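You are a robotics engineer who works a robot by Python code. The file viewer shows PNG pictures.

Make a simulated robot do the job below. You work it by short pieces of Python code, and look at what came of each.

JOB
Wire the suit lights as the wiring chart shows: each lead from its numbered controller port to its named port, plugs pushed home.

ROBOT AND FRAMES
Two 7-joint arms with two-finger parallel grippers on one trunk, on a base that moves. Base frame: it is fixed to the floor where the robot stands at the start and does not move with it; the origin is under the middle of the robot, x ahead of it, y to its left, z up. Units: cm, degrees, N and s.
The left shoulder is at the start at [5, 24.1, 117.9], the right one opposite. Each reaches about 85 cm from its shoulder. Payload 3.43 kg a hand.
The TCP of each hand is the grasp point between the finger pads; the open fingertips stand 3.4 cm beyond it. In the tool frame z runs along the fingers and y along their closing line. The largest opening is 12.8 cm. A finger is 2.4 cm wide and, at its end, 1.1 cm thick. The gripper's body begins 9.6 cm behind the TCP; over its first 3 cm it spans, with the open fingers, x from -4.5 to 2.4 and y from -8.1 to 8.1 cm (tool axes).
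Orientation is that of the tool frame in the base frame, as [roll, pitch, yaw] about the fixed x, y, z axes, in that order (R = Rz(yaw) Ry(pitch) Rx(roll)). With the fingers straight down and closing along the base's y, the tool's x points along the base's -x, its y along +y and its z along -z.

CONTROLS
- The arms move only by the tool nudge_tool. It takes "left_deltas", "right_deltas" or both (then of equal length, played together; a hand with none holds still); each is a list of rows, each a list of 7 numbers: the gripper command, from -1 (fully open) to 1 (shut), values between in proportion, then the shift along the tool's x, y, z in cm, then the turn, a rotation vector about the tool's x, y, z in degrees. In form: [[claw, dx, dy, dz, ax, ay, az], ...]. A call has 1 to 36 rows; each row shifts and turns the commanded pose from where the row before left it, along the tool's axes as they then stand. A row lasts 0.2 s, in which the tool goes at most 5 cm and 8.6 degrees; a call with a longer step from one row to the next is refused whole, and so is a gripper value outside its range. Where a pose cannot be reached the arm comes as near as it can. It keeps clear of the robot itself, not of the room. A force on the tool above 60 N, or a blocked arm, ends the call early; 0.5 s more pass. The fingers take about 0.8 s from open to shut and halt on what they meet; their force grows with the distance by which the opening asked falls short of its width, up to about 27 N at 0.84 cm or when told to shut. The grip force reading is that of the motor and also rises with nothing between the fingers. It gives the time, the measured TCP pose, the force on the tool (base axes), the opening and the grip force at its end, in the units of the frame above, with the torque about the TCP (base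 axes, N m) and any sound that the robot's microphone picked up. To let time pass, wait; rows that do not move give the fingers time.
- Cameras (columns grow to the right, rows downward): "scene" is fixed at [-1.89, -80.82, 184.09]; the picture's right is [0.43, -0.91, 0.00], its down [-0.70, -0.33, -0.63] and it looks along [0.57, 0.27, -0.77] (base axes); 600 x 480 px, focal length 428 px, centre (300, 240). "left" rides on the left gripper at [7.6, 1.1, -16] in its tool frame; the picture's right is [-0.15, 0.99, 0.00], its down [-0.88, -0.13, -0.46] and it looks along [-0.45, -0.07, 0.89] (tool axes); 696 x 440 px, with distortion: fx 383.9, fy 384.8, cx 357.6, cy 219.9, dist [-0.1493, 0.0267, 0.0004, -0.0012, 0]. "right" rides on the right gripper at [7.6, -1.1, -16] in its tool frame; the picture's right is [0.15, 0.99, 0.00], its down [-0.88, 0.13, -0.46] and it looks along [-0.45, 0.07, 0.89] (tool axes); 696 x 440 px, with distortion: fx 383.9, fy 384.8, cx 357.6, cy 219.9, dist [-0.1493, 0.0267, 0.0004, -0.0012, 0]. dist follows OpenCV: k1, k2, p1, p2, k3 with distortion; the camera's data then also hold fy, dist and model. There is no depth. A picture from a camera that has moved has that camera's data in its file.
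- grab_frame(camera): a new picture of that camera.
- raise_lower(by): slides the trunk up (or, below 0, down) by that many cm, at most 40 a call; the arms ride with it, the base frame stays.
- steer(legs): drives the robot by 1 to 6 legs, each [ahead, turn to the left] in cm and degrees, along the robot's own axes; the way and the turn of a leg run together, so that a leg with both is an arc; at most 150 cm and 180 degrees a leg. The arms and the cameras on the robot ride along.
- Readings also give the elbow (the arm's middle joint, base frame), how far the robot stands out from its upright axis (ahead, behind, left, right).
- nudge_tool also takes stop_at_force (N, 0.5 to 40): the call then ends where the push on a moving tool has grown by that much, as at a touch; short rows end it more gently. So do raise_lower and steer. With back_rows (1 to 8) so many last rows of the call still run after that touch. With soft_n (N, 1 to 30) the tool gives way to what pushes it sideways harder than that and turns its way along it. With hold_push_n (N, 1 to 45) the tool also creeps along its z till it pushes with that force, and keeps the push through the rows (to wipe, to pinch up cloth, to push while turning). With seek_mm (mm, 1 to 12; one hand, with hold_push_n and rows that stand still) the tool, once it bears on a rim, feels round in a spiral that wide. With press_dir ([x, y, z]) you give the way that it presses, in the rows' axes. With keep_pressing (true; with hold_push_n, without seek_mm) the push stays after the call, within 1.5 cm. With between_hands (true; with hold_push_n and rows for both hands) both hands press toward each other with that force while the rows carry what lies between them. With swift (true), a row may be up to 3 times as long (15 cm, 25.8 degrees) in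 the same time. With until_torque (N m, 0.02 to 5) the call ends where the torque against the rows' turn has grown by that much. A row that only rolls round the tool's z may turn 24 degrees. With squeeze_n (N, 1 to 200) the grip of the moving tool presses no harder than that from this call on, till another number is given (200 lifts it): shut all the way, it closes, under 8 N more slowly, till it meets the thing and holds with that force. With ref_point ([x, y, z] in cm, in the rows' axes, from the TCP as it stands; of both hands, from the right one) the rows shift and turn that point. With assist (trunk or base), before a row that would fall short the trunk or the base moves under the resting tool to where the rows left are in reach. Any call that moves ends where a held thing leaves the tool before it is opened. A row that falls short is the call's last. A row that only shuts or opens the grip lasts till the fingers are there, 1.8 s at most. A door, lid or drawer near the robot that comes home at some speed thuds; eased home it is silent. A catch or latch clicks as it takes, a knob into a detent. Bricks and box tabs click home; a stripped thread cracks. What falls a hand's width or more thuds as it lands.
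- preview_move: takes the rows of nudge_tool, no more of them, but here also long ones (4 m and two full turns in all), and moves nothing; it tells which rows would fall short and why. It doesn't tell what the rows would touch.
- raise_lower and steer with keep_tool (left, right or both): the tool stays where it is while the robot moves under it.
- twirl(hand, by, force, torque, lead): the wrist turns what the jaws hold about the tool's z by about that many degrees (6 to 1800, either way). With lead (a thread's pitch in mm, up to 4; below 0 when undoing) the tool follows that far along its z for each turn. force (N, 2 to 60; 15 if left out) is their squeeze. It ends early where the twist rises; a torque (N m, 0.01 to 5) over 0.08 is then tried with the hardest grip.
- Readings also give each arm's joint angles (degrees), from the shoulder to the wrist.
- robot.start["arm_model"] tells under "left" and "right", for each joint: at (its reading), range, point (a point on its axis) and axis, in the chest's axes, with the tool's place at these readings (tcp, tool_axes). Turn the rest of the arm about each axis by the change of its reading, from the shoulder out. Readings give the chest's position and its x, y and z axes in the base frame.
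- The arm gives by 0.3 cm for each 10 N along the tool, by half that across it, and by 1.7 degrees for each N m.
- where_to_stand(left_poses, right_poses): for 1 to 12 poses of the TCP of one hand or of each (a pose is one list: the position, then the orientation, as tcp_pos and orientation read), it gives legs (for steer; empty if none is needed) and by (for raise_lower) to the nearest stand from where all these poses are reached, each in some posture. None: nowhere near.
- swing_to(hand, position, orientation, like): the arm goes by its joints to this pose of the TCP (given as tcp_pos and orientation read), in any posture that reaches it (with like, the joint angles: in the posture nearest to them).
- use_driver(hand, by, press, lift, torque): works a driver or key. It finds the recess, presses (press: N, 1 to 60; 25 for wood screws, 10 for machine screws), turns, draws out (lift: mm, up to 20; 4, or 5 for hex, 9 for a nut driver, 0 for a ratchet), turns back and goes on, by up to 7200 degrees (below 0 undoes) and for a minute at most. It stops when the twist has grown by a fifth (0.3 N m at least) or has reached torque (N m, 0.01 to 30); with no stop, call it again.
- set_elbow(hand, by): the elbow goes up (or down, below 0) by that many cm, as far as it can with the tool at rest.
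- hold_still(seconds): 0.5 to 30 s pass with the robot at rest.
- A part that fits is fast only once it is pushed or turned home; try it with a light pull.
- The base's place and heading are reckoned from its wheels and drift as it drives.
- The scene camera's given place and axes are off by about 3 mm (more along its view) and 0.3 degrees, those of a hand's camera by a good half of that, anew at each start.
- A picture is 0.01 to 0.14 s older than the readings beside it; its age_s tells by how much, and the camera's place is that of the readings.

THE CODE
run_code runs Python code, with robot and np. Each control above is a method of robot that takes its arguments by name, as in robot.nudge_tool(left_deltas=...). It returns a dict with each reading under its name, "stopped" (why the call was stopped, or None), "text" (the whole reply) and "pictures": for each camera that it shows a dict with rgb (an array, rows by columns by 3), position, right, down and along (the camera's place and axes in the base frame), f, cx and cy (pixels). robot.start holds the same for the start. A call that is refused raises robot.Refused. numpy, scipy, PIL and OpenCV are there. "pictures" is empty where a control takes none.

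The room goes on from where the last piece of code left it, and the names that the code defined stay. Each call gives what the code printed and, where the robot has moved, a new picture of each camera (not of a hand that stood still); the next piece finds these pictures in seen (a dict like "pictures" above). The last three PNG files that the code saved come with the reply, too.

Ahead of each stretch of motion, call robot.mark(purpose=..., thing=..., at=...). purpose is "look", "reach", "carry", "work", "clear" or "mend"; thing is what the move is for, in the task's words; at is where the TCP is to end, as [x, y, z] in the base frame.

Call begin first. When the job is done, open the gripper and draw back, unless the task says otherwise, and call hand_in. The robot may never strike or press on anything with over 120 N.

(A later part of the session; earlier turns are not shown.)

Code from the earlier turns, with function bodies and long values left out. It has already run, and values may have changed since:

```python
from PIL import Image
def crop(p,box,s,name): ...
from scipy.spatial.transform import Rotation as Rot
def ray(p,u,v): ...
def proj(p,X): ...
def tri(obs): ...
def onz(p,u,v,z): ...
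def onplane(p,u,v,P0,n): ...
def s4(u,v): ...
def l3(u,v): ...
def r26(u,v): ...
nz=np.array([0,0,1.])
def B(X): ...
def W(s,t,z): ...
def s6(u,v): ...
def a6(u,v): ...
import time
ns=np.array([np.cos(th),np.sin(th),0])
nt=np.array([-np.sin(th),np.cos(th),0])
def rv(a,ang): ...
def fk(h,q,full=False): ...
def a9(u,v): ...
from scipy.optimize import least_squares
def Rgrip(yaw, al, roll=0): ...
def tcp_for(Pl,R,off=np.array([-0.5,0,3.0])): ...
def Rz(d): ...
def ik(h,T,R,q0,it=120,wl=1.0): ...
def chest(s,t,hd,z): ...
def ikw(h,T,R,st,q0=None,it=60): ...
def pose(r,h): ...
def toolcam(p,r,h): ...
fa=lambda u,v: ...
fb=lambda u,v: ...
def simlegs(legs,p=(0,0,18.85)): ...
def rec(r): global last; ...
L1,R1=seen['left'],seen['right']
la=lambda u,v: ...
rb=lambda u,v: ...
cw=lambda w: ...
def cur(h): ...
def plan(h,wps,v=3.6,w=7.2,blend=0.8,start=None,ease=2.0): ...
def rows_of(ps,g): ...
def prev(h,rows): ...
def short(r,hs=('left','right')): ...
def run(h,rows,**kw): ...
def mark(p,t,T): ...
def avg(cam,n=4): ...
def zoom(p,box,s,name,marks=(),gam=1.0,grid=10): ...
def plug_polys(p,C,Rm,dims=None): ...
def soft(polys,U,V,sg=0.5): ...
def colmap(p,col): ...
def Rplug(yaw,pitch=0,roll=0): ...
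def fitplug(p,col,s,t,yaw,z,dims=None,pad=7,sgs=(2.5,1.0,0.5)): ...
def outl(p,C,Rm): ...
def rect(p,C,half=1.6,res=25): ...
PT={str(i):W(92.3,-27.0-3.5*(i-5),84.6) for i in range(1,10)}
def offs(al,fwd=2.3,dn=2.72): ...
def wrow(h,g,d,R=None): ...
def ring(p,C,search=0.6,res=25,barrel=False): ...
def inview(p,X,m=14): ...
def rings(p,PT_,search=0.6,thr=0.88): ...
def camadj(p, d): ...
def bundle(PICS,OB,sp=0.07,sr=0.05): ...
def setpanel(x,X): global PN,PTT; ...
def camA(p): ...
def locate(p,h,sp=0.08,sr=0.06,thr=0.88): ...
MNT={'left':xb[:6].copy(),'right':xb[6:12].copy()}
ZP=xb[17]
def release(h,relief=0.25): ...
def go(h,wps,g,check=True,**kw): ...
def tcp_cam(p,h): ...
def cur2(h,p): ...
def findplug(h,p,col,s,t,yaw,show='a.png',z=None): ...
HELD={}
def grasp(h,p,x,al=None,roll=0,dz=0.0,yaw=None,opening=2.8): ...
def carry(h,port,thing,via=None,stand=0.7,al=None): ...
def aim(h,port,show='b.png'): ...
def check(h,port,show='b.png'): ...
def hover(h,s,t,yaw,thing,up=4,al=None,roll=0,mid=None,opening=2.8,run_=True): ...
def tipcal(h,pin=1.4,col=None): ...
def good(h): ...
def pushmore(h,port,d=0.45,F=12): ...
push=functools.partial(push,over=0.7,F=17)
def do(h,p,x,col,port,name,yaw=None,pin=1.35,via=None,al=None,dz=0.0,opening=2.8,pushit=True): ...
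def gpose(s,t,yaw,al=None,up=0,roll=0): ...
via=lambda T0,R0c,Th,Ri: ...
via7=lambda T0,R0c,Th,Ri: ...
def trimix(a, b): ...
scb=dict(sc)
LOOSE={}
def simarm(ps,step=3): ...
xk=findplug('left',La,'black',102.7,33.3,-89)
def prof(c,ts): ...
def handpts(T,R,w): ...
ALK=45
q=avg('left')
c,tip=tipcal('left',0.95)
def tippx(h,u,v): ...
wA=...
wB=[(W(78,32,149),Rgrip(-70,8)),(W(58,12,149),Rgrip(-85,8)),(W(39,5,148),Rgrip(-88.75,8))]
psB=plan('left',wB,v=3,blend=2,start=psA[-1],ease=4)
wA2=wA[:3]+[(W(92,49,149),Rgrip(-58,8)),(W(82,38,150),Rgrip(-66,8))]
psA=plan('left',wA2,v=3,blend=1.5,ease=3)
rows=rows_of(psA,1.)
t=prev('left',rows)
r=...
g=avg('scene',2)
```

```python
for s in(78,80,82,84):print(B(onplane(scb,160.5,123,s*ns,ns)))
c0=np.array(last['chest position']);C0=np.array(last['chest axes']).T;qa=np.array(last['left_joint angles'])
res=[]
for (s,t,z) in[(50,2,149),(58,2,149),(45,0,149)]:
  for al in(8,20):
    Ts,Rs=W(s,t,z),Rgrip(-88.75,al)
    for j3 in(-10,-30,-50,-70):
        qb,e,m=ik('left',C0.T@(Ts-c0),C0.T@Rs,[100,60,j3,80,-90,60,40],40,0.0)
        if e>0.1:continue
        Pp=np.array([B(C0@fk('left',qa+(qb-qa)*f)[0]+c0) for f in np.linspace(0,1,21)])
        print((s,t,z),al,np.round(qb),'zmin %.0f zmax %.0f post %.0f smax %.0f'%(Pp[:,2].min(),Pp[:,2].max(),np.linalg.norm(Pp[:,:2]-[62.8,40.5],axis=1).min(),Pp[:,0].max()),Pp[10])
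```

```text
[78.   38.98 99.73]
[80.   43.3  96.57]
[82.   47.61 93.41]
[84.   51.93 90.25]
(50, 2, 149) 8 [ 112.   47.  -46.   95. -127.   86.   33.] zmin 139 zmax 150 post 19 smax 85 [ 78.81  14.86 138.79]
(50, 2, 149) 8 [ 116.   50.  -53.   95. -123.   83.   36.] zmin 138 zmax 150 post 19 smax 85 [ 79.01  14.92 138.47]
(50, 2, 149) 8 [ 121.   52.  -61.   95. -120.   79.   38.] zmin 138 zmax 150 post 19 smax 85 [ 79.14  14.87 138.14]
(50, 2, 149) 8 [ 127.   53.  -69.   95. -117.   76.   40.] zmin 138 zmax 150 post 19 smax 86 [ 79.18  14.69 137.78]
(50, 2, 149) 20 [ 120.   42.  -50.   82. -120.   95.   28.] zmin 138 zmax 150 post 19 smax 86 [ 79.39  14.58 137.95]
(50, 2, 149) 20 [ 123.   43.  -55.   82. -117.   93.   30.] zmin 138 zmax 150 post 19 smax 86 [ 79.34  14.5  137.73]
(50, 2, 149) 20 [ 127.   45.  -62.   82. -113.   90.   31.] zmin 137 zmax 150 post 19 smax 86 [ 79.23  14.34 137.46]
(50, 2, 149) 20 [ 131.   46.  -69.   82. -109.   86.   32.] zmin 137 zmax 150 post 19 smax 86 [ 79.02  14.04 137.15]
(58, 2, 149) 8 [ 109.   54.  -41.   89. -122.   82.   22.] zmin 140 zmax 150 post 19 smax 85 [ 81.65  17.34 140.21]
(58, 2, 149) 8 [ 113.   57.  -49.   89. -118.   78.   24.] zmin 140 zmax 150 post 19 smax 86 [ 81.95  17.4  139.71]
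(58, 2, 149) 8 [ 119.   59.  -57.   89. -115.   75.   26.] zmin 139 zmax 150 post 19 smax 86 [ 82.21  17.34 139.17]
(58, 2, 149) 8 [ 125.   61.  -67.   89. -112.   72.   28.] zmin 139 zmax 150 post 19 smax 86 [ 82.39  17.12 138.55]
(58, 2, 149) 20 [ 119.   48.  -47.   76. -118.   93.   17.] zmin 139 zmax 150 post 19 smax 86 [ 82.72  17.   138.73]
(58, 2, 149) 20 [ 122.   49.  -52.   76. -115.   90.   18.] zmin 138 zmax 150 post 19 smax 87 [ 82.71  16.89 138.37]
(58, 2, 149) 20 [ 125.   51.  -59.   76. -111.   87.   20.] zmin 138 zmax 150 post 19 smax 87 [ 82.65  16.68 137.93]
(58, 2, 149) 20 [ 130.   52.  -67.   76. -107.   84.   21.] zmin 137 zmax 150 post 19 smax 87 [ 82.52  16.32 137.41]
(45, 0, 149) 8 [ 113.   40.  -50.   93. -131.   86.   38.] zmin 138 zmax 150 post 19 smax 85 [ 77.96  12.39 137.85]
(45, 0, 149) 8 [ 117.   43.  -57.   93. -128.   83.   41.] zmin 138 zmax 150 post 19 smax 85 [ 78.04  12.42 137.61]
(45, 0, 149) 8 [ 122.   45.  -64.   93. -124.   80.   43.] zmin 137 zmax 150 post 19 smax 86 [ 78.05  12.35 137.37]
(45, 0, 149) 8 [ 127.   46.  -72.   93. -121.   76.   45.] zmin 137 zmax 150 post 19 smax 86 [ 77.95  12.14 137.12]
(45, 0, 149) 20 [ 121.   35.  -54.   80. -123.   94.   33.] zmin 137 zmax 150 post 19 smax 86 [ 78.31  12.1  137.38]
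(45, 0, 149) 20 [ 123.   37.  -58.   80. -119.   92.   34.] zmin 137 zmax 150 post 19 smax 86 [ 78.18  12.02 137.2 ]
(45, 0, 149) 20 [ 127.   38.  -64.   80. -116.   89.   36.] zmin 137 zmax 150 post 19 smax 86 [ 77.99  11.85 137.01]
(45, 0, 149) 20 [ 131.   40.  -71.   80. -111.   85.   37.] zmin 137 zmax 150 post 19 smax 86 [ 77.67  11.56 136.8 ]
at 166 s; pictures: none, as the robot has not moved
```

```python
def simq(ps,q):
    for T,R in ps:q,e,m=ik('left',C0.T@(T-c0),C0.T@R,q,18,0.2)
    return q,e
for mid,al0 in[((68,20,147),8),((64,14,143),8),((60,14,143),20),((64,20,141),8)]:
  ps=plan('left',[(W(*mid),Rgrip(-80,al0))],v=3);q1,e=simq(ps,qa);print(mid,al0,np.round(q1),round(e,1))
  for (s,t,z) in[(48,4,145),(40,4,145)]:
    Ts,Rs=W(s,t,z),Rgrip(-88.75,al0)
    for j3 in(-10,-50):
        qb,e,m=ik('left',C0.T@(Ts-c0),C0.T@Rs,[90,60,j3,100,-100,60,40],40,0.0)
        if e>0.1:continue
        Pp=np.array([B(C0@fk('left',q1+(qb-q1)*f)[0]+c0) for f in np.linspace(0,1,21)])
        print('   ',(s,t,z),np.round(qb),'zmin %.0f zmax %.0f post %.0f smax %.0f'%(Pp[:,2].min(),Pp[:,2].max(),np.linalg.norm(Pp[:,:2]-[62.8,40.5],axis=1).min(),Pp[:,0].max()),Pp[10])
```

```text
(68, 20, 147) 8 [ 52. 123.  -2. 105. -76.  53.  23.] 0.0
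    (48, 4, 145) [ 105.   50.  -43.  107. -128.   89.   40.] zmin 138 zmax 147 post 21 smax 71 [ 68.05  10.58 138.3 ]
    (48, 4, 145) [ 113.   54.  -54.  107. -124.   84.   44.] zmin 138 zmax 147 post 21 smax 72 [ 68.17  10.67 138.07]
    (40, 4, 145) [ 110.   39.  -50.  107. -134.   95.   49.] zmin 137 zmax 147 post 21 smax 71 [ 65.52   8.3  136.64]
    (40, 4, 145) [ 117.   43.  -59.  107. -129.   90.   53.] zmin 137 zmax 147 post 21 smax 71 [ 65.35   8.4  136.62]
(64, 14, 143) 8 [ 41. 123.   1. 114. -90.  46.  40.] 0.0
    (48, 4, 145) [ 105.   50.  -43.  107. -128.   89.   40.] zmin 137 zmax 145 post 26 smax 69 [ 67.11   8.99 137.44]
    (48, 4, 145) [ 113.   54.  -54.  107. -124.   84.   44.] zmin 137 zmax 145 post 26 smax 70 [ 67.1    9.04 137.12]
    (40, 4, 145) [ 110.   39.  -50.  107. -134.   95.   49.] zmin 136 zmax 145 post 27 smax 69 [ 64.67   6.85 135.72]
    (40, 4, 145) [ 117.   43.  -59.  107. -129.   90.   53.] zmin 136 zmax 145 post 26 smax 69 [ 64.4    6.91 135.61]
(60, 14, 143) 20 [ 29. 131.  13. 107. -74.  55.  36.] 0.0
    (48, 4, 145) [ 114.   45.  -47.   95. -121.   98.   36.] zmin 135 zmax 145 post 25 smax 72 [ 70.98  11.19 134.77]
    (48, 4, 145) [ 119.   48.  -55.   95. -116.   94.   38.] zmin 134 zmax 145 post 25 smax 72 [ 70.74  11.14 134.56]
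    (40, 4, 145) [ 117.   35.  -52.   96. -123.  101.   45.] zmin 133 zmax 145 post 25 smax 72 [ 68.51   8.97 133.12]
    (40, 4, 145) [ 122.   38.  -59.   96. -119.   97.   48.] zmin 133 zmax 145 post 25 smax 72 [ 68.09   8.94 133.1 ]
(64, 20, 141) 8 [ 63. 122. -12. 122. -87.  52.  36.] 0.0
    (48, 4, 145) [ 105.   50.  -43.  107. -128.   89.   40.] zmin 139 zmax 145 post 21 smax 66 [ 63.73  11.07 139.23]
    (48, 4, 145) [ 113.   54.  -54.  107. -124.   84.   44.] zmin 139 zmax 145 post 21 smax 66 [ 63.79  11.07 138.73]
    (40, 4, 145) [ 110.   39.  -50.  107. -134.   95.   49.] zmin 138 zmax 145 post 21 smax 66 [ 61.15   9.08 138.01]
    (40, 4, 145) [ 117.   43.  -59.  107. -129.   90.   53.] zmin 138 zmax 145 post 21 smax 66 [ 60.95   9.13 137.72]
at 166 s; pictures: none, as the robot has not moved
```

```python
for mid,al0 in[((66,20,148),-10),((64,16,148),-18),((66,20,149),-22)]:
  ps=plan('left',[(W(*mid),Rgrip(-80,al0))],v=3);q1,e=simq(ps,qa);print(mid,al0,np.round(q1),round(e,1))
  for (s,t,z),al1 in[((50,4,149),-10),((45,4,148),-15),((52,6,149),-18)]:
    Ts,Rs=W(s,t,z),Rgrip(-88.75,al1)
    for j3 in(-40,):
        qb,e,m=ik('left',C0.T@(Ts-c0),C0.T@Rs,[90,60,j3,100,-100,60,40],40,0.0)
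        if e>0.1:continue
        Pp=np.array([B(C0@fk('left',q1+(qb-q1)*f)[0]+c0) for f in np.linspace(0,1,21)])
        print('   ',(s,t,z),al1,np.round(qb),'zmin %.0f zmax %.0f post %.0f smax %.0f'%(Pp[:,2].min(),Pp[:,2].max(),np.linalg.norm(Pp[:,:2]-[62.8,40.5],axis=1).min(),Pp[:,0].max()),Pp[10])
```

```text
(66, 20, 148) -10 [  67.  119.  -16.  120. -103.   39.   43.] 0.0
    (50, 4, 149) -10 [ 103.   58.  -47.  112. -139.   69.   46.] zmin 145 zmax 149 post 21 smax 67 [ 64.72  10.97 145.13]
    (45, 4, 148) -15 [ 101.   54.  -50.  118. -151.   72.   55.] zmin 144 zmax 148 post 21 smax 67 [ 62.69   9.56 143.8 ]
    (52, 6, 149) -18 [  96.   66.  -43.  118. -145.   61.   51.] zmin 146 zmax 149 post 21 smax 67 [ 64.23  12.1  145.64]
(64, 16, 148) -18 [  64.  107.  -16.  124. -130.   41.   59.] 0.0
    (50, 4, 149) -10 [ 103.   58.  -47.  112. -139.   69.   46.] zmin 146 zmax 149 post 25 smax 65 [ 62.7    9.34 146.44]
    (45, 4, 148) -15 [ 101.   54.  -50.  118. -151.   72.   55.] zmin 145 zmax 148 post 25 smax 64 [ 60.38   8.35 145.43]
    (52, 6, 149) -18 [  96.   66.  -43.  118. -145.   61.   51.] zmin 147 zmax 149 post 25 smax 64 [ 62.09  10.64 146.86]
(66, 20, 149) -22 [  81.  112.  -31.  125. -127.   35.   56.] 0.0
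    (50, 4, 149) -10 [ 103.   58.  -47.  112. -139.   69.   46.] zmin 148 zmax 149 post 21 smax 66 [ 62.46  10.92 148.05]
    (45, 4, 148) -15 [ 101.   54.  -50.  118. -151.   72.   55.] zmin 147 zmax 149 post 21 smax 66 [ 59.96   9.8  147.03]
    (52, 6, 149) -18 [  96.   66.  -43.  118. -145.   61.   51.] zmin 148 zmax 149 post 21 smax 66 [ 61.89  12.18 148.2 ]
at 166 s; pictures: none, as the robot has not moved
```

```python
mark('carry','black lead',W(45,6,149))
r=go('left',[(W(66,20,149),Rgrip(-80,-18))],1.,v=2.8,ease=3)
c0=np.array(last['chest position']);C0=np.array(last['chest axes']).T;q1=np.array(last['left_joint angles'])
Ts,Rs=W(45,6,149),Rgrip(-88.75,-10)
qb,e,m=ik('left',C0.T@(Ts-c0),C0.T@Rs,[103,55,-47,112,-139,69,46],40,0.0)
Pp=np.array([B(C0@fk('left',q1+(qb-q1)*f)[0]+c0) for f in np.linspace(0,1,11)]);print(np.round(qb),e);print(Pp)
if e<0.1 and Pp[:,2].min()>144 and Pp[:,0].max()<70:
    r=rec(robot.swing_to(hand='left',position=list(map(float,Ts)),orientation=list(map(float,Rot.from_matrix(Rs).as_euler('xyz',degrees=True))),like=list(map(float,qb))));short(r,('left',))
cp=B(np.array(last['chest position']));hd=last['robot x, y, heading'][2]+18.85;print(cp,hd,B(np.r_[last['robot x, y, heading'][:2],0]),last['stands out'])
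```

```text
t 169.4 stopped None chestz 117.76
left tcp [ 66.02  20.03 149.33] zdir [ 0.16 -0.94  0.31] ydir [-0.99 -0.17  0.  ] F [-0.07  0.82  0.  ] w 1.09 gf 24.6 q [69.3, 119.9, -22.6, 122.3, -118.6, 29.9, 56.3]
["left joints allow a turn about the tool's z of: [290.0, -130.0]"]
[ 106.   52.  -48.  116. -142.   79.   51.] 4.783810307198522e-14
[[ 66.13  20.07 149.31]
 [ 66.85  18.48 148.26]
 [ 66.83  16.62 147.34]
 [ 66.08  14.6  146.62]
 [ 64.64  12.55 146.18]
 [ 62.54  10.6  146.03]
 [ 59.86   8.88 146.18]
 [ 56.67   7.47 146.61]
 [ 53.07   6.49 147.26]
 [ 49.15   5.98 148.08]
 [ 45.     6.   149.  ]]
Traceback (most recent call last):
  File "code61", line 9, in <module>
    r=rec(robot.swing_to(hand='left',position=list(map(float,Ts)),orientation=list(map(float,Rot.from_matrix(Rs).as_euler('xyz',degrees=True))),like=list(map(float,qb))));short(r,('left',))
          ~~~~~~~~~~~~~~^^^^^^^^^^^^^^^^^^^^^^^^^^^^^^^^^^^^^^^^^^^^^^^^^^^^^^^^^^^^^^^^^^^^^^^^^^^^^^^^^^^^^^^^^^^^^^^^^^^^^^^^^^^^^^^^^^^^^^^^^^^^^^^^^^^^^^^^^^^^^^^^^
Refused: it found no way there; nothing moved
at 170 s; pictures: scene, left
```

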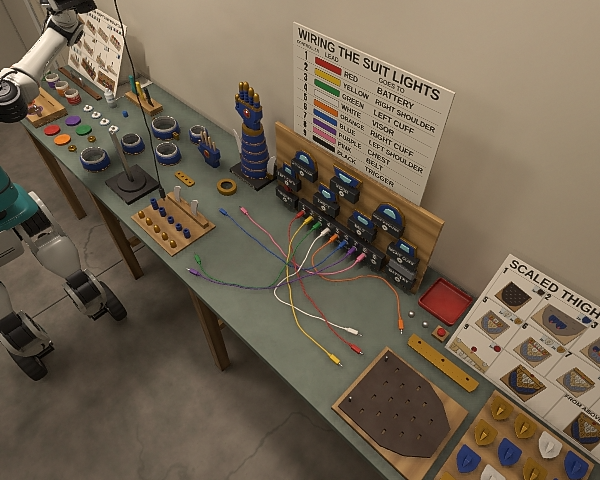

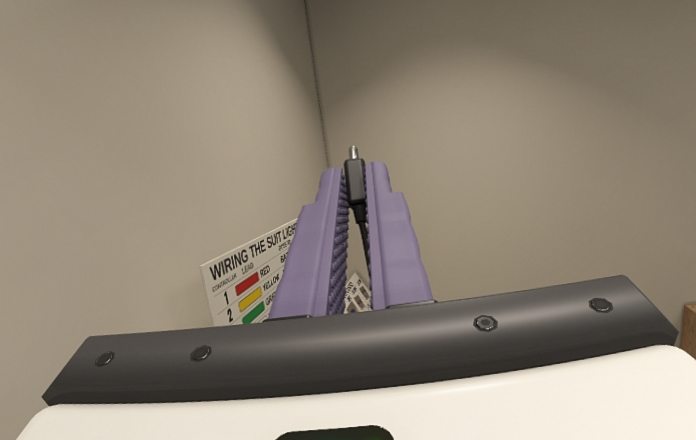

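```python
qa=np.array(last['left_joint angles']);print(qa,B(np.array(last['left_elbow'])))
for wps_ in ([(W(45,6,149),Rgrip(-88.75,-10))],[(W(52,8,147),Rgrip(-88.75,-25))],[(W(60,8,146),Rgrip(-88.75,-28)),(W(45,5,146),Rgrip(-88.75,-20))]):
    ps=plan('left',wps_,v=2.8,ease=3);print(prev('left',rows_of(ps,1.)));simarm(ps,3)
# and on to a pose like the later work, in front of the chest
ps=plan('left',[(W(52,8,147),Rgrip(-88.75,-25)),(W(10,0,130),Rgrip(-88.75,20)),(W(20,-5,110),Rgrip(-88.75,42))],v=4,w=8);print(len(ps),prev('left',rows_of(ps,1.)))
```

```text
[  69.3  119.9  -22.6  122.3 -118.6   29.9   56.3] [ 69.25  65.85 124.71]
every row is in reach
[ 66.02  20.03 149.33] [  69.  119.  -22.  122. -118.   31.   56.] elbow [ 69.34  65.62 124.61] wrist [ 62.2   42.13 141.95] 0.0
[ 62.87  17.93 149.28] [  62.  113.  -12.  124. -122.   39.   58.] elbow [ 70.76  62.04 124.99] wrist [ 59.53  40.25 142.39] 0.0
[ 56.56  13.72 149.18] [  32.  114.   15.  124. -128.   44.   71.] elbow [ 70.23  58.04 129.83] wrist [ 54.2   36.44 143.26] 0.0
[ 50.25   9.51 149.08] [  13.  125.   29.  121. -132.   43.   85.] elbow [ 67.02  55.18 136.23] wrist [ 48.89  32.55 144.15] 0.0
[ 45.35   6.23 149.01] [   2.  133.   37.  117. -132.   44.   91.] elbow [ 64.26  51.75 139.66] wrist [ 44.77  29.46 144.84] 0.0
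[ 45.   6. 149.] [   1.  133.   38.  116. -132.   45.   90.] elbow [ 64.2   51.32 139.71] wrist [ 44.48  29.24 144.89] 0.0
every row is in reach
[ 66.02  20.03 149.33] [  69.  119.  -22.  122. -118.   31.   56.] elbow [ 69.34  65.62 124.61] wrist [ 62.2   42.13 141.95] 0.0
[ 63.01  17.46 148.83] [  67.  110.  -18.  125. -129.   38.   61.] elbow [ 71.46  60.99 123.37] wrist [ 59.91  39.46 140.89] 0.0
[ 57.01  12.3  147.83] [  29.  102.   15.  127. -148.   44.   76.] elbow [ 72.44  54.32 124.65] wrist [ 55.34  34.03 138.77] 0.0
[ 52.33   8.29 147.06] [   1.  109.   33.  126. -164.   45.   96.] elbow [ 71.15  51.22 129.08] wrist [ 51.77  29.7  137.14] 0.8
[ 52.   8. 147.] [  -4.  109.   38.  126. -164.   46.   95.] elbow [ 71.27  50.45 128.67] wrist [ 51.52  29.39 137.02] 1.0
every row is in reach
[ 66.02  20.03 149.33] [  69.  119.  -22.  122. -118.   31.   56.] elbow [ 69.34  65.62 124.61] wrist [ 62.2   42.13 141.95] 0.0
[ 64.29  16.58 148.37] [  71.  108.  -25.  124. -132.   34.   61.] elbow [ 71.74  60.61 122.42] wrist [ 61.44  38.43 139.91] 0.0
[ 60.71   9.84 146.52] [  72.   91.  -32.  122. -156.   35.   70.] elbow [ 73.26  51.9  119.26] wrist [ 59.72  30.97 136.04] 0.0
[ 54.1    6.82 146.  ] [  76.   73.  -33.  124. -157.   50.   60.] elbow [ 71.83  42.66 117.01] wrist [ 53.61  28.23 136.08] 0.0
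[ 46.73   5.35 146.  ] [  85.   57.  -39.  125. -160.   68.   55.] elbow [ 67.82  34.46 117.87] wrist [ 46.24  27.39 137.57] 0.0
[ 45.   5. 146.] [  88.   53.  -41.  124. -161.   71.   55.] elbow [ 66.74  33.   118.55] wrist [ 44.5   27.17 137.92] 0.0
25 every row is in reach
at 175 s; pictures: scene
```

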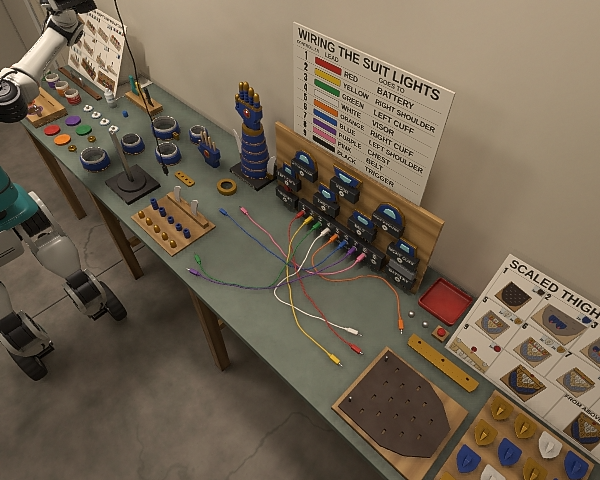

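```python
wps_=[(W(61,9,145.5),Rgrip(-88.75,-27)),(W(52,5,146),Rgrip(-88.75,-18)),(W(42,4,146),Rgrip(-88.75,-3))]
ps=plan('left',wps_,v=2.2,w=5,ease=4);simarm(ps,3)
ps2=plan('left',[(W(10,0,130),Rgrip(-88.75,30)),(W(0,-3,125),Rgrip(-88.75,42))],v=8,w=16,start=ps[-1],ease=0.01)
t=prev('left',rows_of(ps+ps2[1:],1.));print(len(ps),t)
```

```text
[ 66.02  20.03 149.33] [  69.  119.  -22.  122. -118.   31.   56.] elbow [ 69.34  65.62 124.61] wrist [ 62.2   42.13 141.95] 0.0
[ 65.05  17.91 148.59] [  71.  112.  -24.  123. -127.   33.   59.] elbow [ 71.02  62.52 123.02] wrist [ 61.88  39.87 140.56] 0.0
[ 62.58  12.49 146.71] [  75.   99.  -34.  123. -148.   33.   68.] elbow [ 72.96  55.91 120.29] wrist [ 61.06  33.96 137.03] 0.0
[ 58.68   8.01 145.65] [  76.   86.  -36.  122. -155.   38.   66.] elbow [ 73.13  48.95 118.5 ] wrist [ 58.18  29.46 135.81] 0.0
[ 52.72   5.45 145.94] [  85.   68.  -38.  121. -149.   57.   53.] elbow [ 70.85  40.01 118.24] wrist [ 52.22  27.82 138.43] 0.0
[ 46.33   4.43 146.  ] [  97.   54.  -44.  118. -145.   76.   50.] elbow [ 66.91  33.59 121.52] wrist [ 45.81  27.71 142.1 ] 0.0
[ 42.27   4.03 146.  ] [ 105.   46.  -49.  115. -142.   85.   51.] elbow [ 64.05  31.1  124.75] wrist [ 41.74  27.58 144.59] 0.0
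[ 42.   4. 146.] [ 106.   46.  -50.  114. -142.   85.   52.] elbow [ 63.96  31.15 125.14] wrist [ 41.47  27.56 144.76] 0.0
20 left hand would fall short: row 25 (row 25: the arm would meet the robot's body; short by 6.6 cm and 7.0 degrees; no clear posture reaches the last pose from here; it does with the tool turned by [-16.0, 20.0, -16.0] degrees about the base axes; with assist the robot looks for a place from which the rows are in reach)
at 176 s; pictures: scene
```

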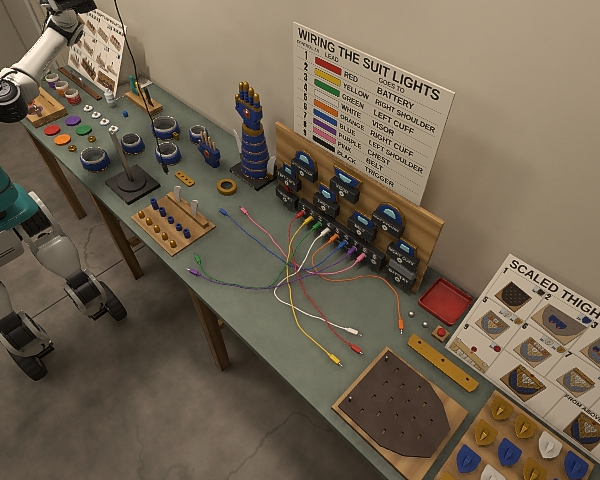

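```python
mark('carry','black lead',W(42,4,146))
r=go('left',wps_,1.,v=2.2,w=5,ease=4)
cp=B(np.array(last['chest position']));hd=last['robot x, y, heading'][2]+18.85;bp=B(np.r_[last['robot x, y, heading'][:2],0]);print(cp,hd,bp,last['stands out'])
f=lambda x:simlegs([[x[0],0],[x[1],-hd+0.3]],((cp[0]+bp[0])/2,(cp[1]+bp[1])/2,hd))[:2]-[25.7,-40.5]
xl=least_squares(f,[90,8]).x;print(xl)
```

```text
t 179.9 stopped None chestz 117.6
left tcp [ 42.01   3.91 145.79] zdir [ 0.02 -1.    0.05] ydir [-1.   -0.02 -0.  ] F [-0.28 -0.1  -0.8 ] w 1.09 gf 24.3 q [103.0, 44.3, -46.1, 114.0, -142.9, 87.0, 49.0]
["left joints allow a turn about the tool's z of: [250.0, -150.0]"]
[ 17.93  56.47 117.6 ] -88.75 [18.24 56.75  0.  ] [56.5, 28.0, 52.0, 54.4]
[91.67  8.68]
at 180 s; pictures: scene, left
```

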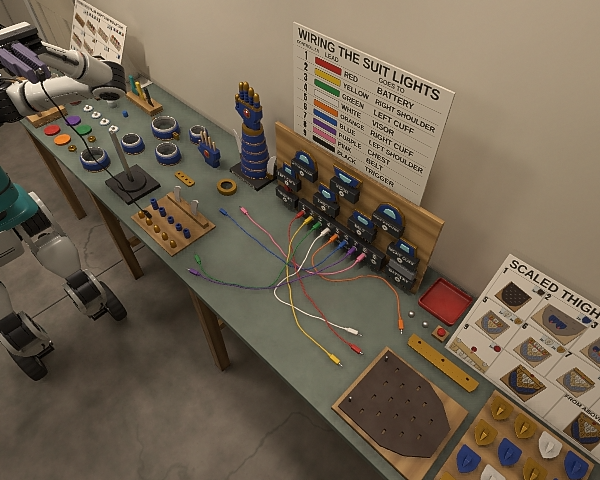

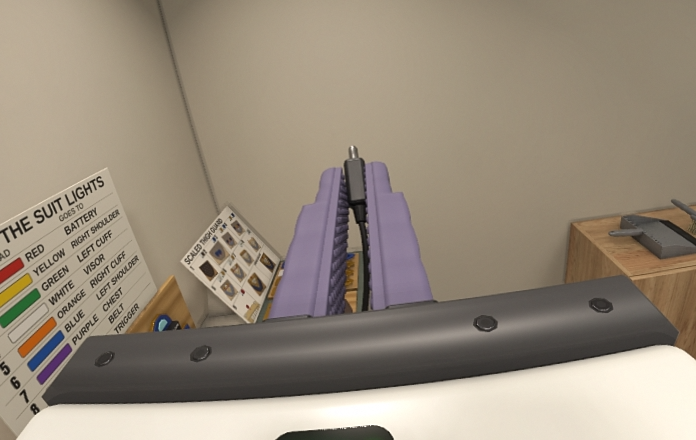

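```python
mark('carry','black lead to the panel',W(78,-16,146))
r=rec(robot.steer(legs=[[float(xl[0]),0],[float(xl[1]),float(-hd+0.3)]]));short(r,('left',));print(r['robot x, y, heading'],B(np.array(r['chest position'])),r['stands out'])
fr=[]
for i in range(6):
    g=robot.grab_frame(camera='scene')['pictures']['scene'];fr.append(g['rgb'][100:330,200:400]);time.sleep(0.12)
Image.fromarray(np.vstack([np.hstack(fr[:3]),np.hstack(fr[3:])])).resize((1200,920)).save('a.png')
```

```text
t 188.8 stopped None chestz 117.52
left tcp [ 76.93 -14.48 145.84] zdir [1.   0.04 0.05] ydir [ 0.04 -1.   -0.  ] F [0.38 0.13 0.1 ] w 1.09 gf 24.6 q [102.9, 44.4, -46.0, 114.1, -142.8, 86.9, 48.9]
[10.87, -45.37, -16.7] [ 24.75 -39.6  117.52] [56.5, 28.0, 52.0, 54.3]
at 190 s; pictures: scene, right, left, a.png
```

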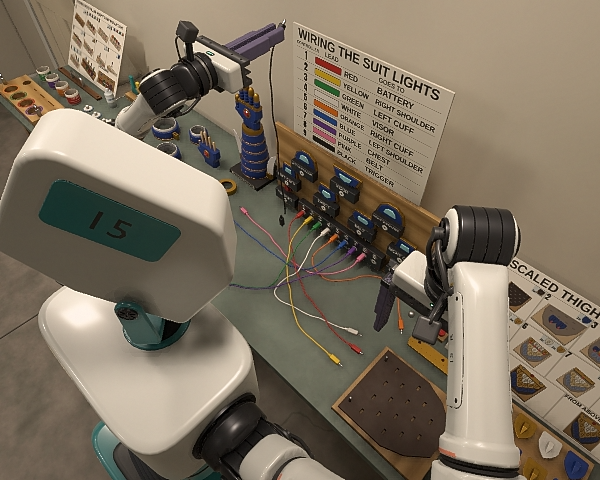

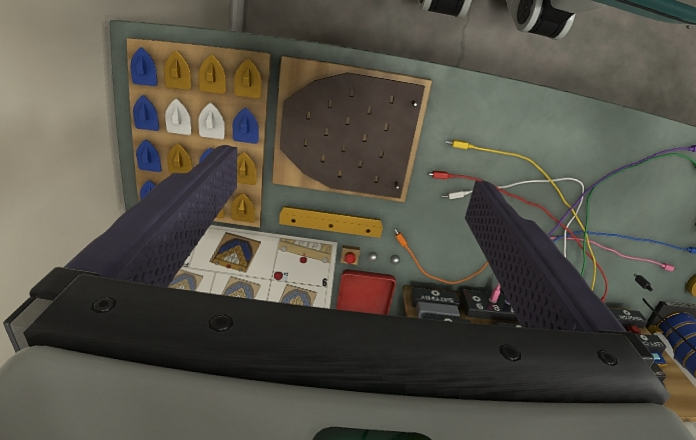

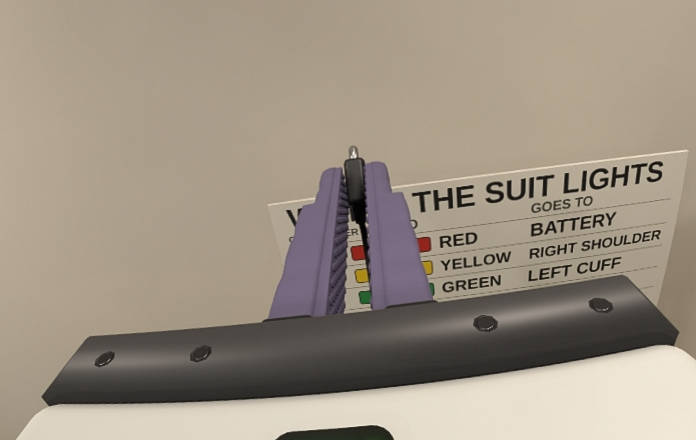

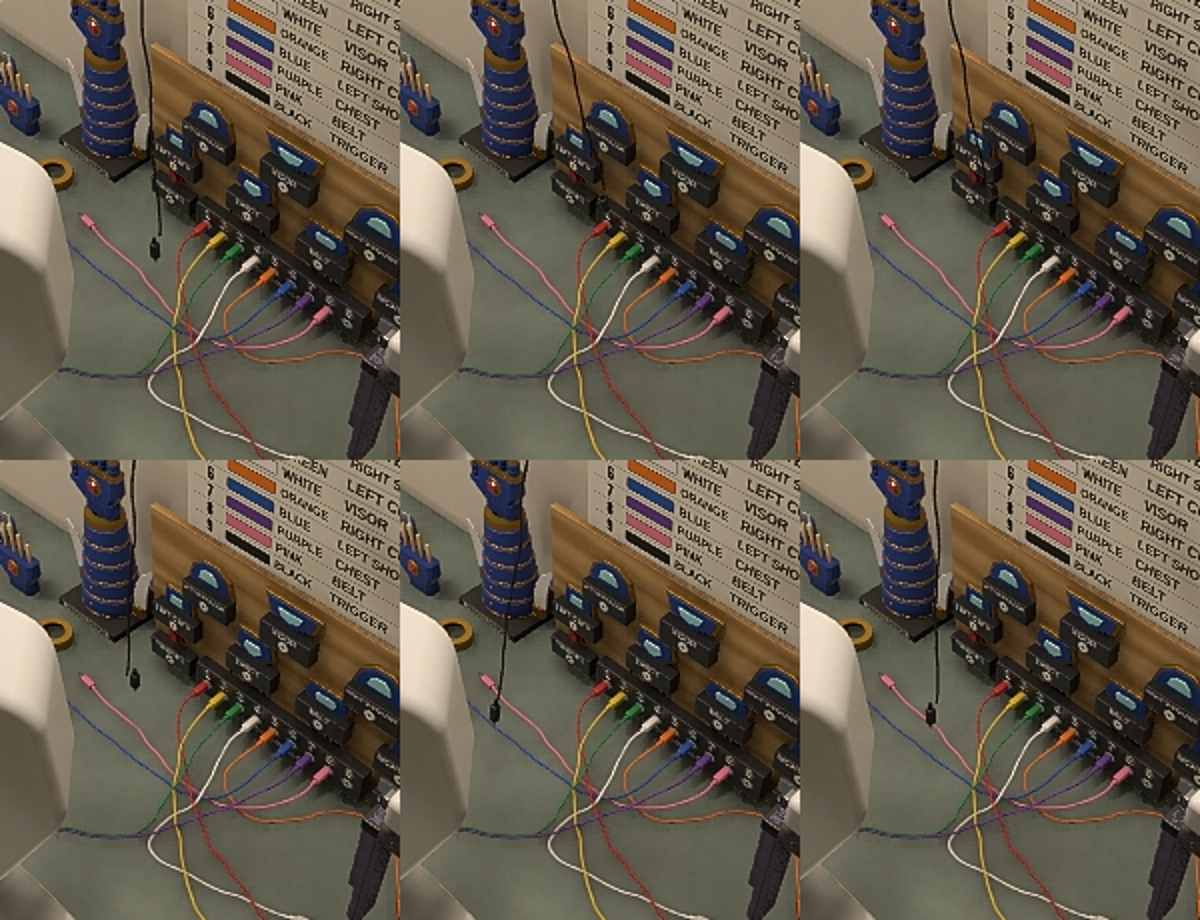

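```python
Rr=avg('right',3);cr=camadj(Rr,MNT['right'])
old=[];new=[]
c1=camadj(R1,MNT['right'])
for col,q in [('yellow',(461,145)),('red',(440,176)),('white',(457,195)),('orange',(401,239)),('pink',(667,267))]:
    X=B(onz(cr,*q,ZP));x=fitplug(cr,col,X[0],X[1],LOOSE[col][2],ZP);print(col,x,x-LOOSE[col]);old.append(W(*LOOSE[col][:2],0));new.append(W(x[0],x[1],0))
old,new=np.array(old),np.array(new)
so=least_squares(lambda d:((old-PT['5']*[1,1,0])@Rz(d[2]).T+PT['5']*[1,1,0]+W(d[0],d[1],0)-new)[:,:2].ravel(),[0,0,0]);print(so.x,so.fun)
def shiftmap(d,dz=0):
    global PN,PTT,PYAW
    c_=PT['5']*[1,1,0];f=lambda X:Rz(d[2])@(X-c_)+c_+W(d[0],d[1],dz)
    for k in PT:PT[k]=f(PT[k])
    for k in LOOSE:LOOSE[k]=np.r_[B(f(W(*LOOSE[k][:2],0)))[:2],LOOSE[k][2]+d[2]]
    PN=Rz(d[2])@PN;PTT=Rz(d[2])@PTT;PYAW=np.degrees(np.arctan2(PN@nt,PN@ns));print('panel yaw',PYAW,B(PT['5']))
shiftmap(so.x)
for k in('BATT','9'):print(k,ring(cr,PT[k],0.8,barrel=True),proj(cr,PT[k]))
H=HELD['left'];Ri=Rgrip(PYAW,H['al']);Th=PT['TRIG']-0.7*PN-Ri@H['tipT'];print(B(Th))
wL1=[(W(79,-42,140),Rgrip(0,18)),(W(80,-46,134),Rgrip(0,25),1.5),(W(80.5,-46,126),Rgrip(0,28),1.2)]
ps1=plan('left',wL1,v=2.4,ease=3);print(len(ps1),prev('left',rows_of(ps1,1.)))
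wL2=[(W(82,-30,121),Rgrip(0,36)),(W(82.5,-15,109),Ri),(Th-PN*4+nz*7-PTT*2,Ri),(Th-PN*1.5,Ri,1.8),(Th,Ri,1.0)]
ps2=plan('left',wL2,start=ps1[-1],v=3);print(len(ps2),prev('left',rows_of(ps1[::2]+ps2[::2]+ps2[-1:],1.)))
```

```text
yellow [ 63.66 -50.6  -88.02] [-0.02  0.95  3.4 ]
red [ 69.74 -52.47 -84.5 ] [0.03 1.1  3.24]
white [ 72.94 -48.39 -64.77] [0.02 1.44 5.54]
orange [  83.86  -56.14 -136.69] [0.27 1.54 1.37]
pink [79.9   5.87 87.25] [-1.69  1.25  2.69]
[-0.73  1.78  1.72] [ 0.05 -0.02  0.05  0.   -0.12 -0.19 -0.07  0.02  0.09  0.19]
panel yaw 1.9866141195869356 [ 91.39 -25.04  84.9 ]
BATT (array([434.99, 292.55]), 0.9447988867759705) [435.58 292.73]
9 (array([476.12, 298.18]), 0.9480155110359192) [476.58 298.19]
[84.97 -2.76 87.39]
28 every row is in reach
27 every row is in reach
at 197 s; pictures: scene
```

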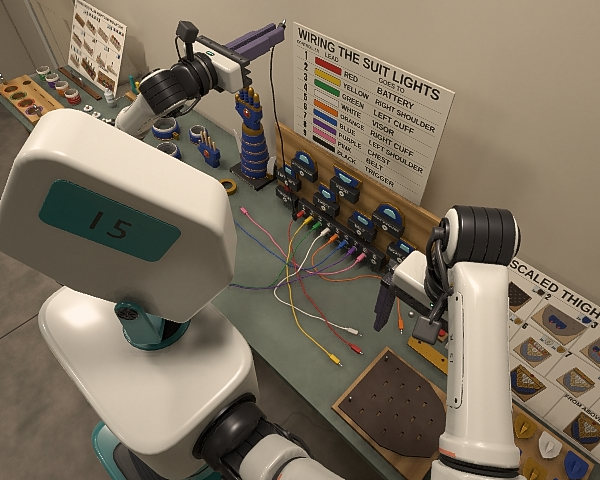

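```python
wL1=[(W(79,-41,140),Rgrip(2,18)),(W(80,-44.5,133),Rgrip(2,25),1.5),(W(80.5,-45,125.5),Rgrip(2,28),0.8)]
mark('carry','black lead, loose end onto the bench',W(80.5,-45,125.5))
r=go('left',wL1,1.,v=2.4,ease=3)
Rr=avg('right',2);crop(Rr,(380,100,696,330),3.5,'a.png');crop(avg('scene',2),(260,170,430,380),5,'b.png')
```

```text
t 204.0 stopped None chestz 117.55
left tcp [ 80.45 -44.94 125.64] zdir [ 0.88  0.03 -0.47] ydir [ 0.04 -1.    0.  ] F [-0.76 -0.26  0.1 ] w 1.09 gf 23.8 q [110.6, -1.2, -76.3, 86.2, -132.5, 98.1, 78.8]
["left joints allow a turn about the tool's z of: [260.0, -110.0]"]
at 204 s; pictures: scene, left, a.png, b.png
```

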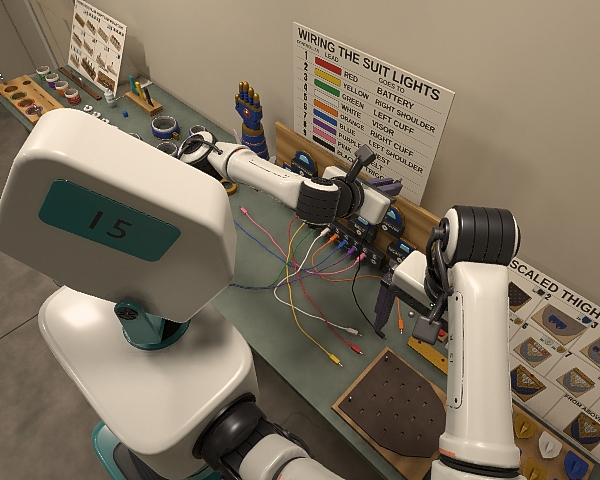

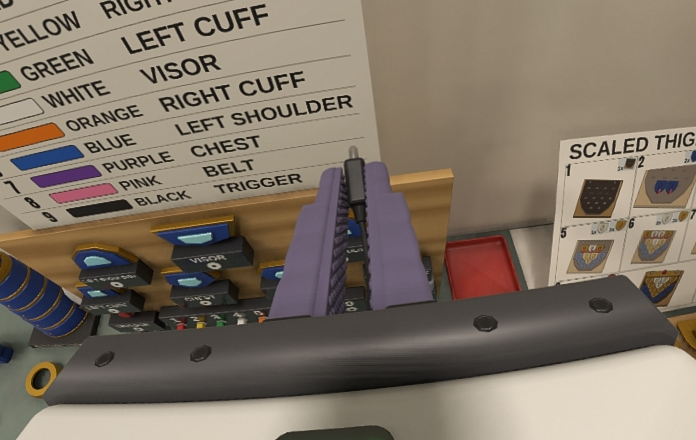

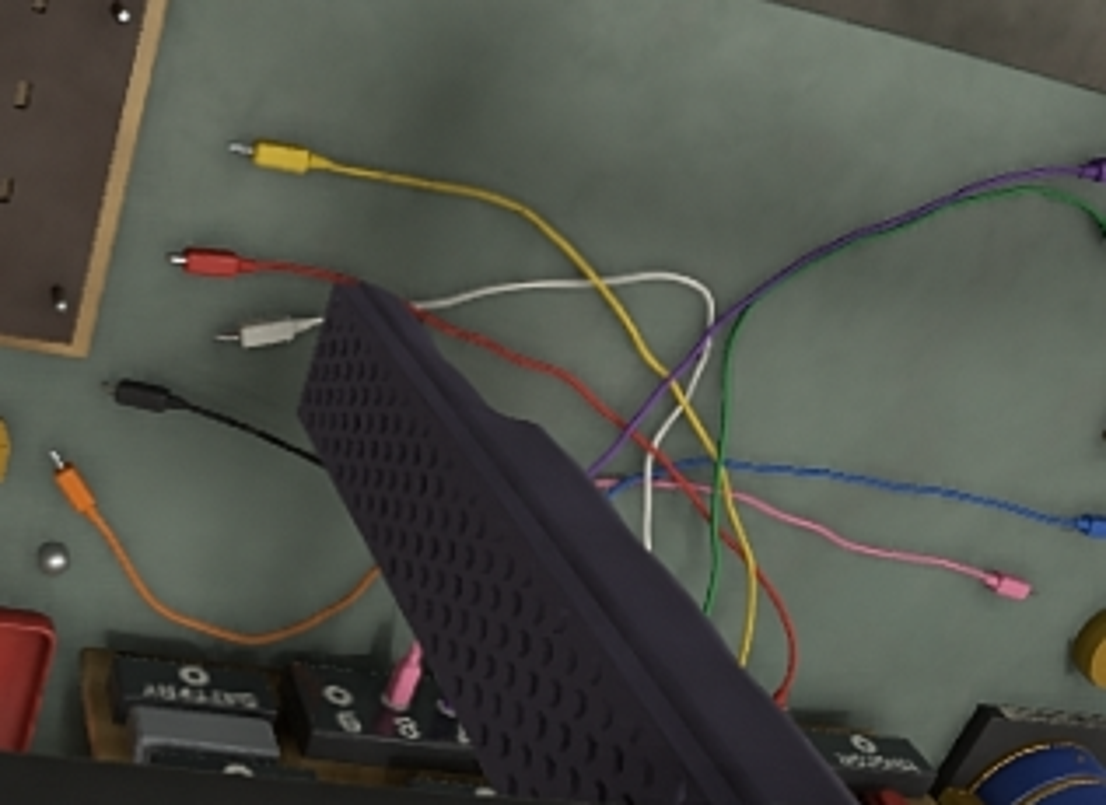

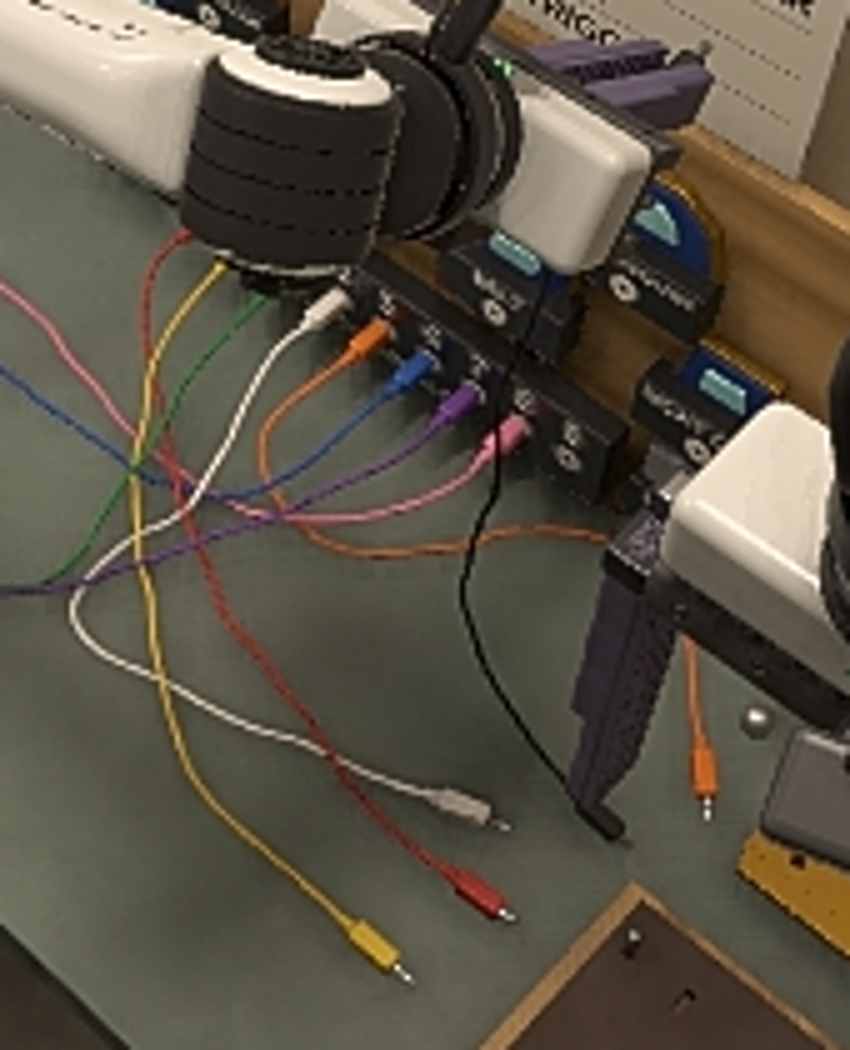

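```python
Th=PT['TRIG']-0.9*PN-Ri@H['tipT']
wL2=[(W(81.5,-29,119),Rgrip(2,36)),(W(81.5,-13,106),Ri),(Th-PN*4+nz*6-PTT*1.5,Ri),(Th-PN*1.5,Ri,1.8),(Th,Ri,1.0)]
mark('carry','black lead to TRIGGER',Th+1.85*PN)
r=go('left',wL2,1.,v=3)
q=avg('left');c0_=camadj(q,MNT['left']);o=rings(c0_,PT,0.9)
for k,uv in o.items():print(k,uv-proj(c0_,PT[k]))
aim('left','TRIG')
```

```text
t 209.4 stopped None chestz 117.48
left tcp [84.9  -2.71 87.4 ] zdir [ 0.71  0.02 -0.71] ydir [ 0.03 -1.   -0.  ] F [-0.22  0.03 -0.6 ] w 1.09 gf 24.0 q [68.7, 61.6, -86.4, 97.5, -139.5, 44.1, 56.2]
["left joints allow a turn about the tool's z of: [260.0, -170.0]"]
TRIG [ 2.8  -1.41]
LCUFF [ 4.06 -1.11]
locate ['TRIG', 'LCUFF'] [-0.15  0.08 -0.07 -0.03 -0.02 -0.01] rms px 0.08
port-tip [ 0.86 -0.17  0.04]
at 209 s; pictures: scene, left, b.png
```

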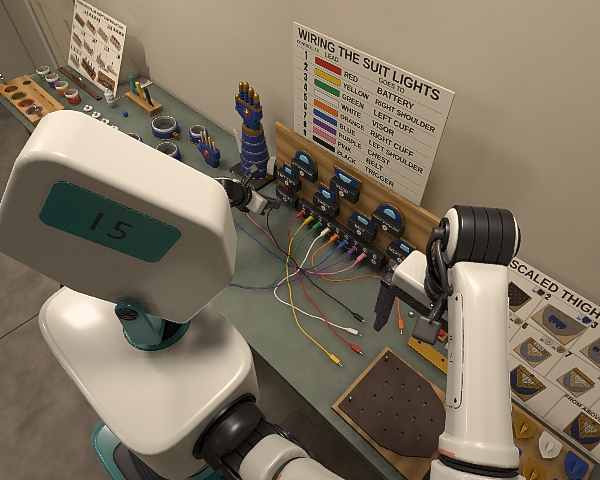

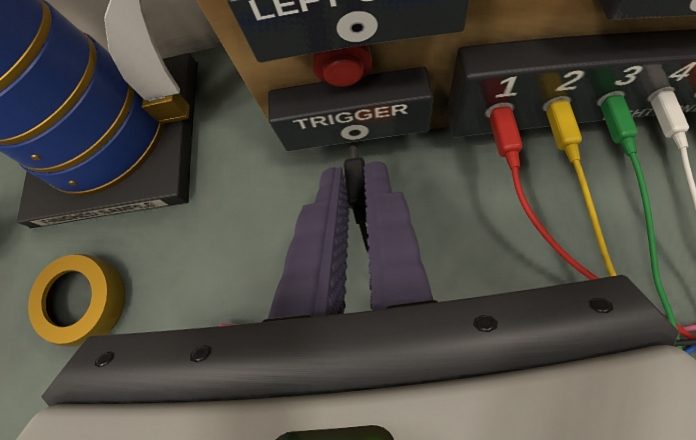

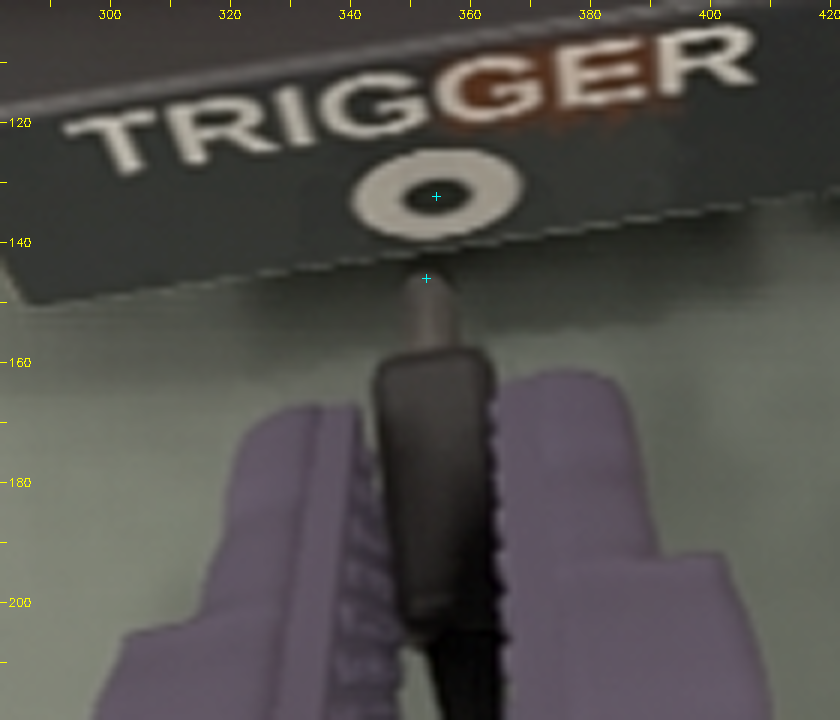

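```python
ok=push('left','TRIG','black lead into TRIGGER',show='c.png');print(ok)
Rr=avg('right',2);cr=camadj(Rr,MNT['right']);crop(Rr,(380,100,696,330),3.5,'a.png')
X=B(onz(scb,360,316,ZP));print(X)
```

```text
t 212.7 stopped None chestz 117.5
left tcp [86.79 -2.92 87.46] zdir [ 0.7   0.02 -0.72] ydir [ 0.03 -1.   -0.  ] F [-15.84  -0.97   3.7 ] w 1.09 gf 24.3 q [69.7, 58.1, -86.0, 92.2, -136.0, 44.2, 52.6]
["left joints allow a turn about the tool's z of: [260.0, -170.0]", 'heard: snap']
locate ['LCUFF'] [-0.16  0.16  0.05 -0.02 -0.02 -0.01] rms px 0.03
port-tip [-0.99 -0.02  0.05]
depth 0.99 of 0.95 snap True
True
[ 77.49 -48.31  80.56]
at 213 s; pictures: scene, left, c.png, a.png
```

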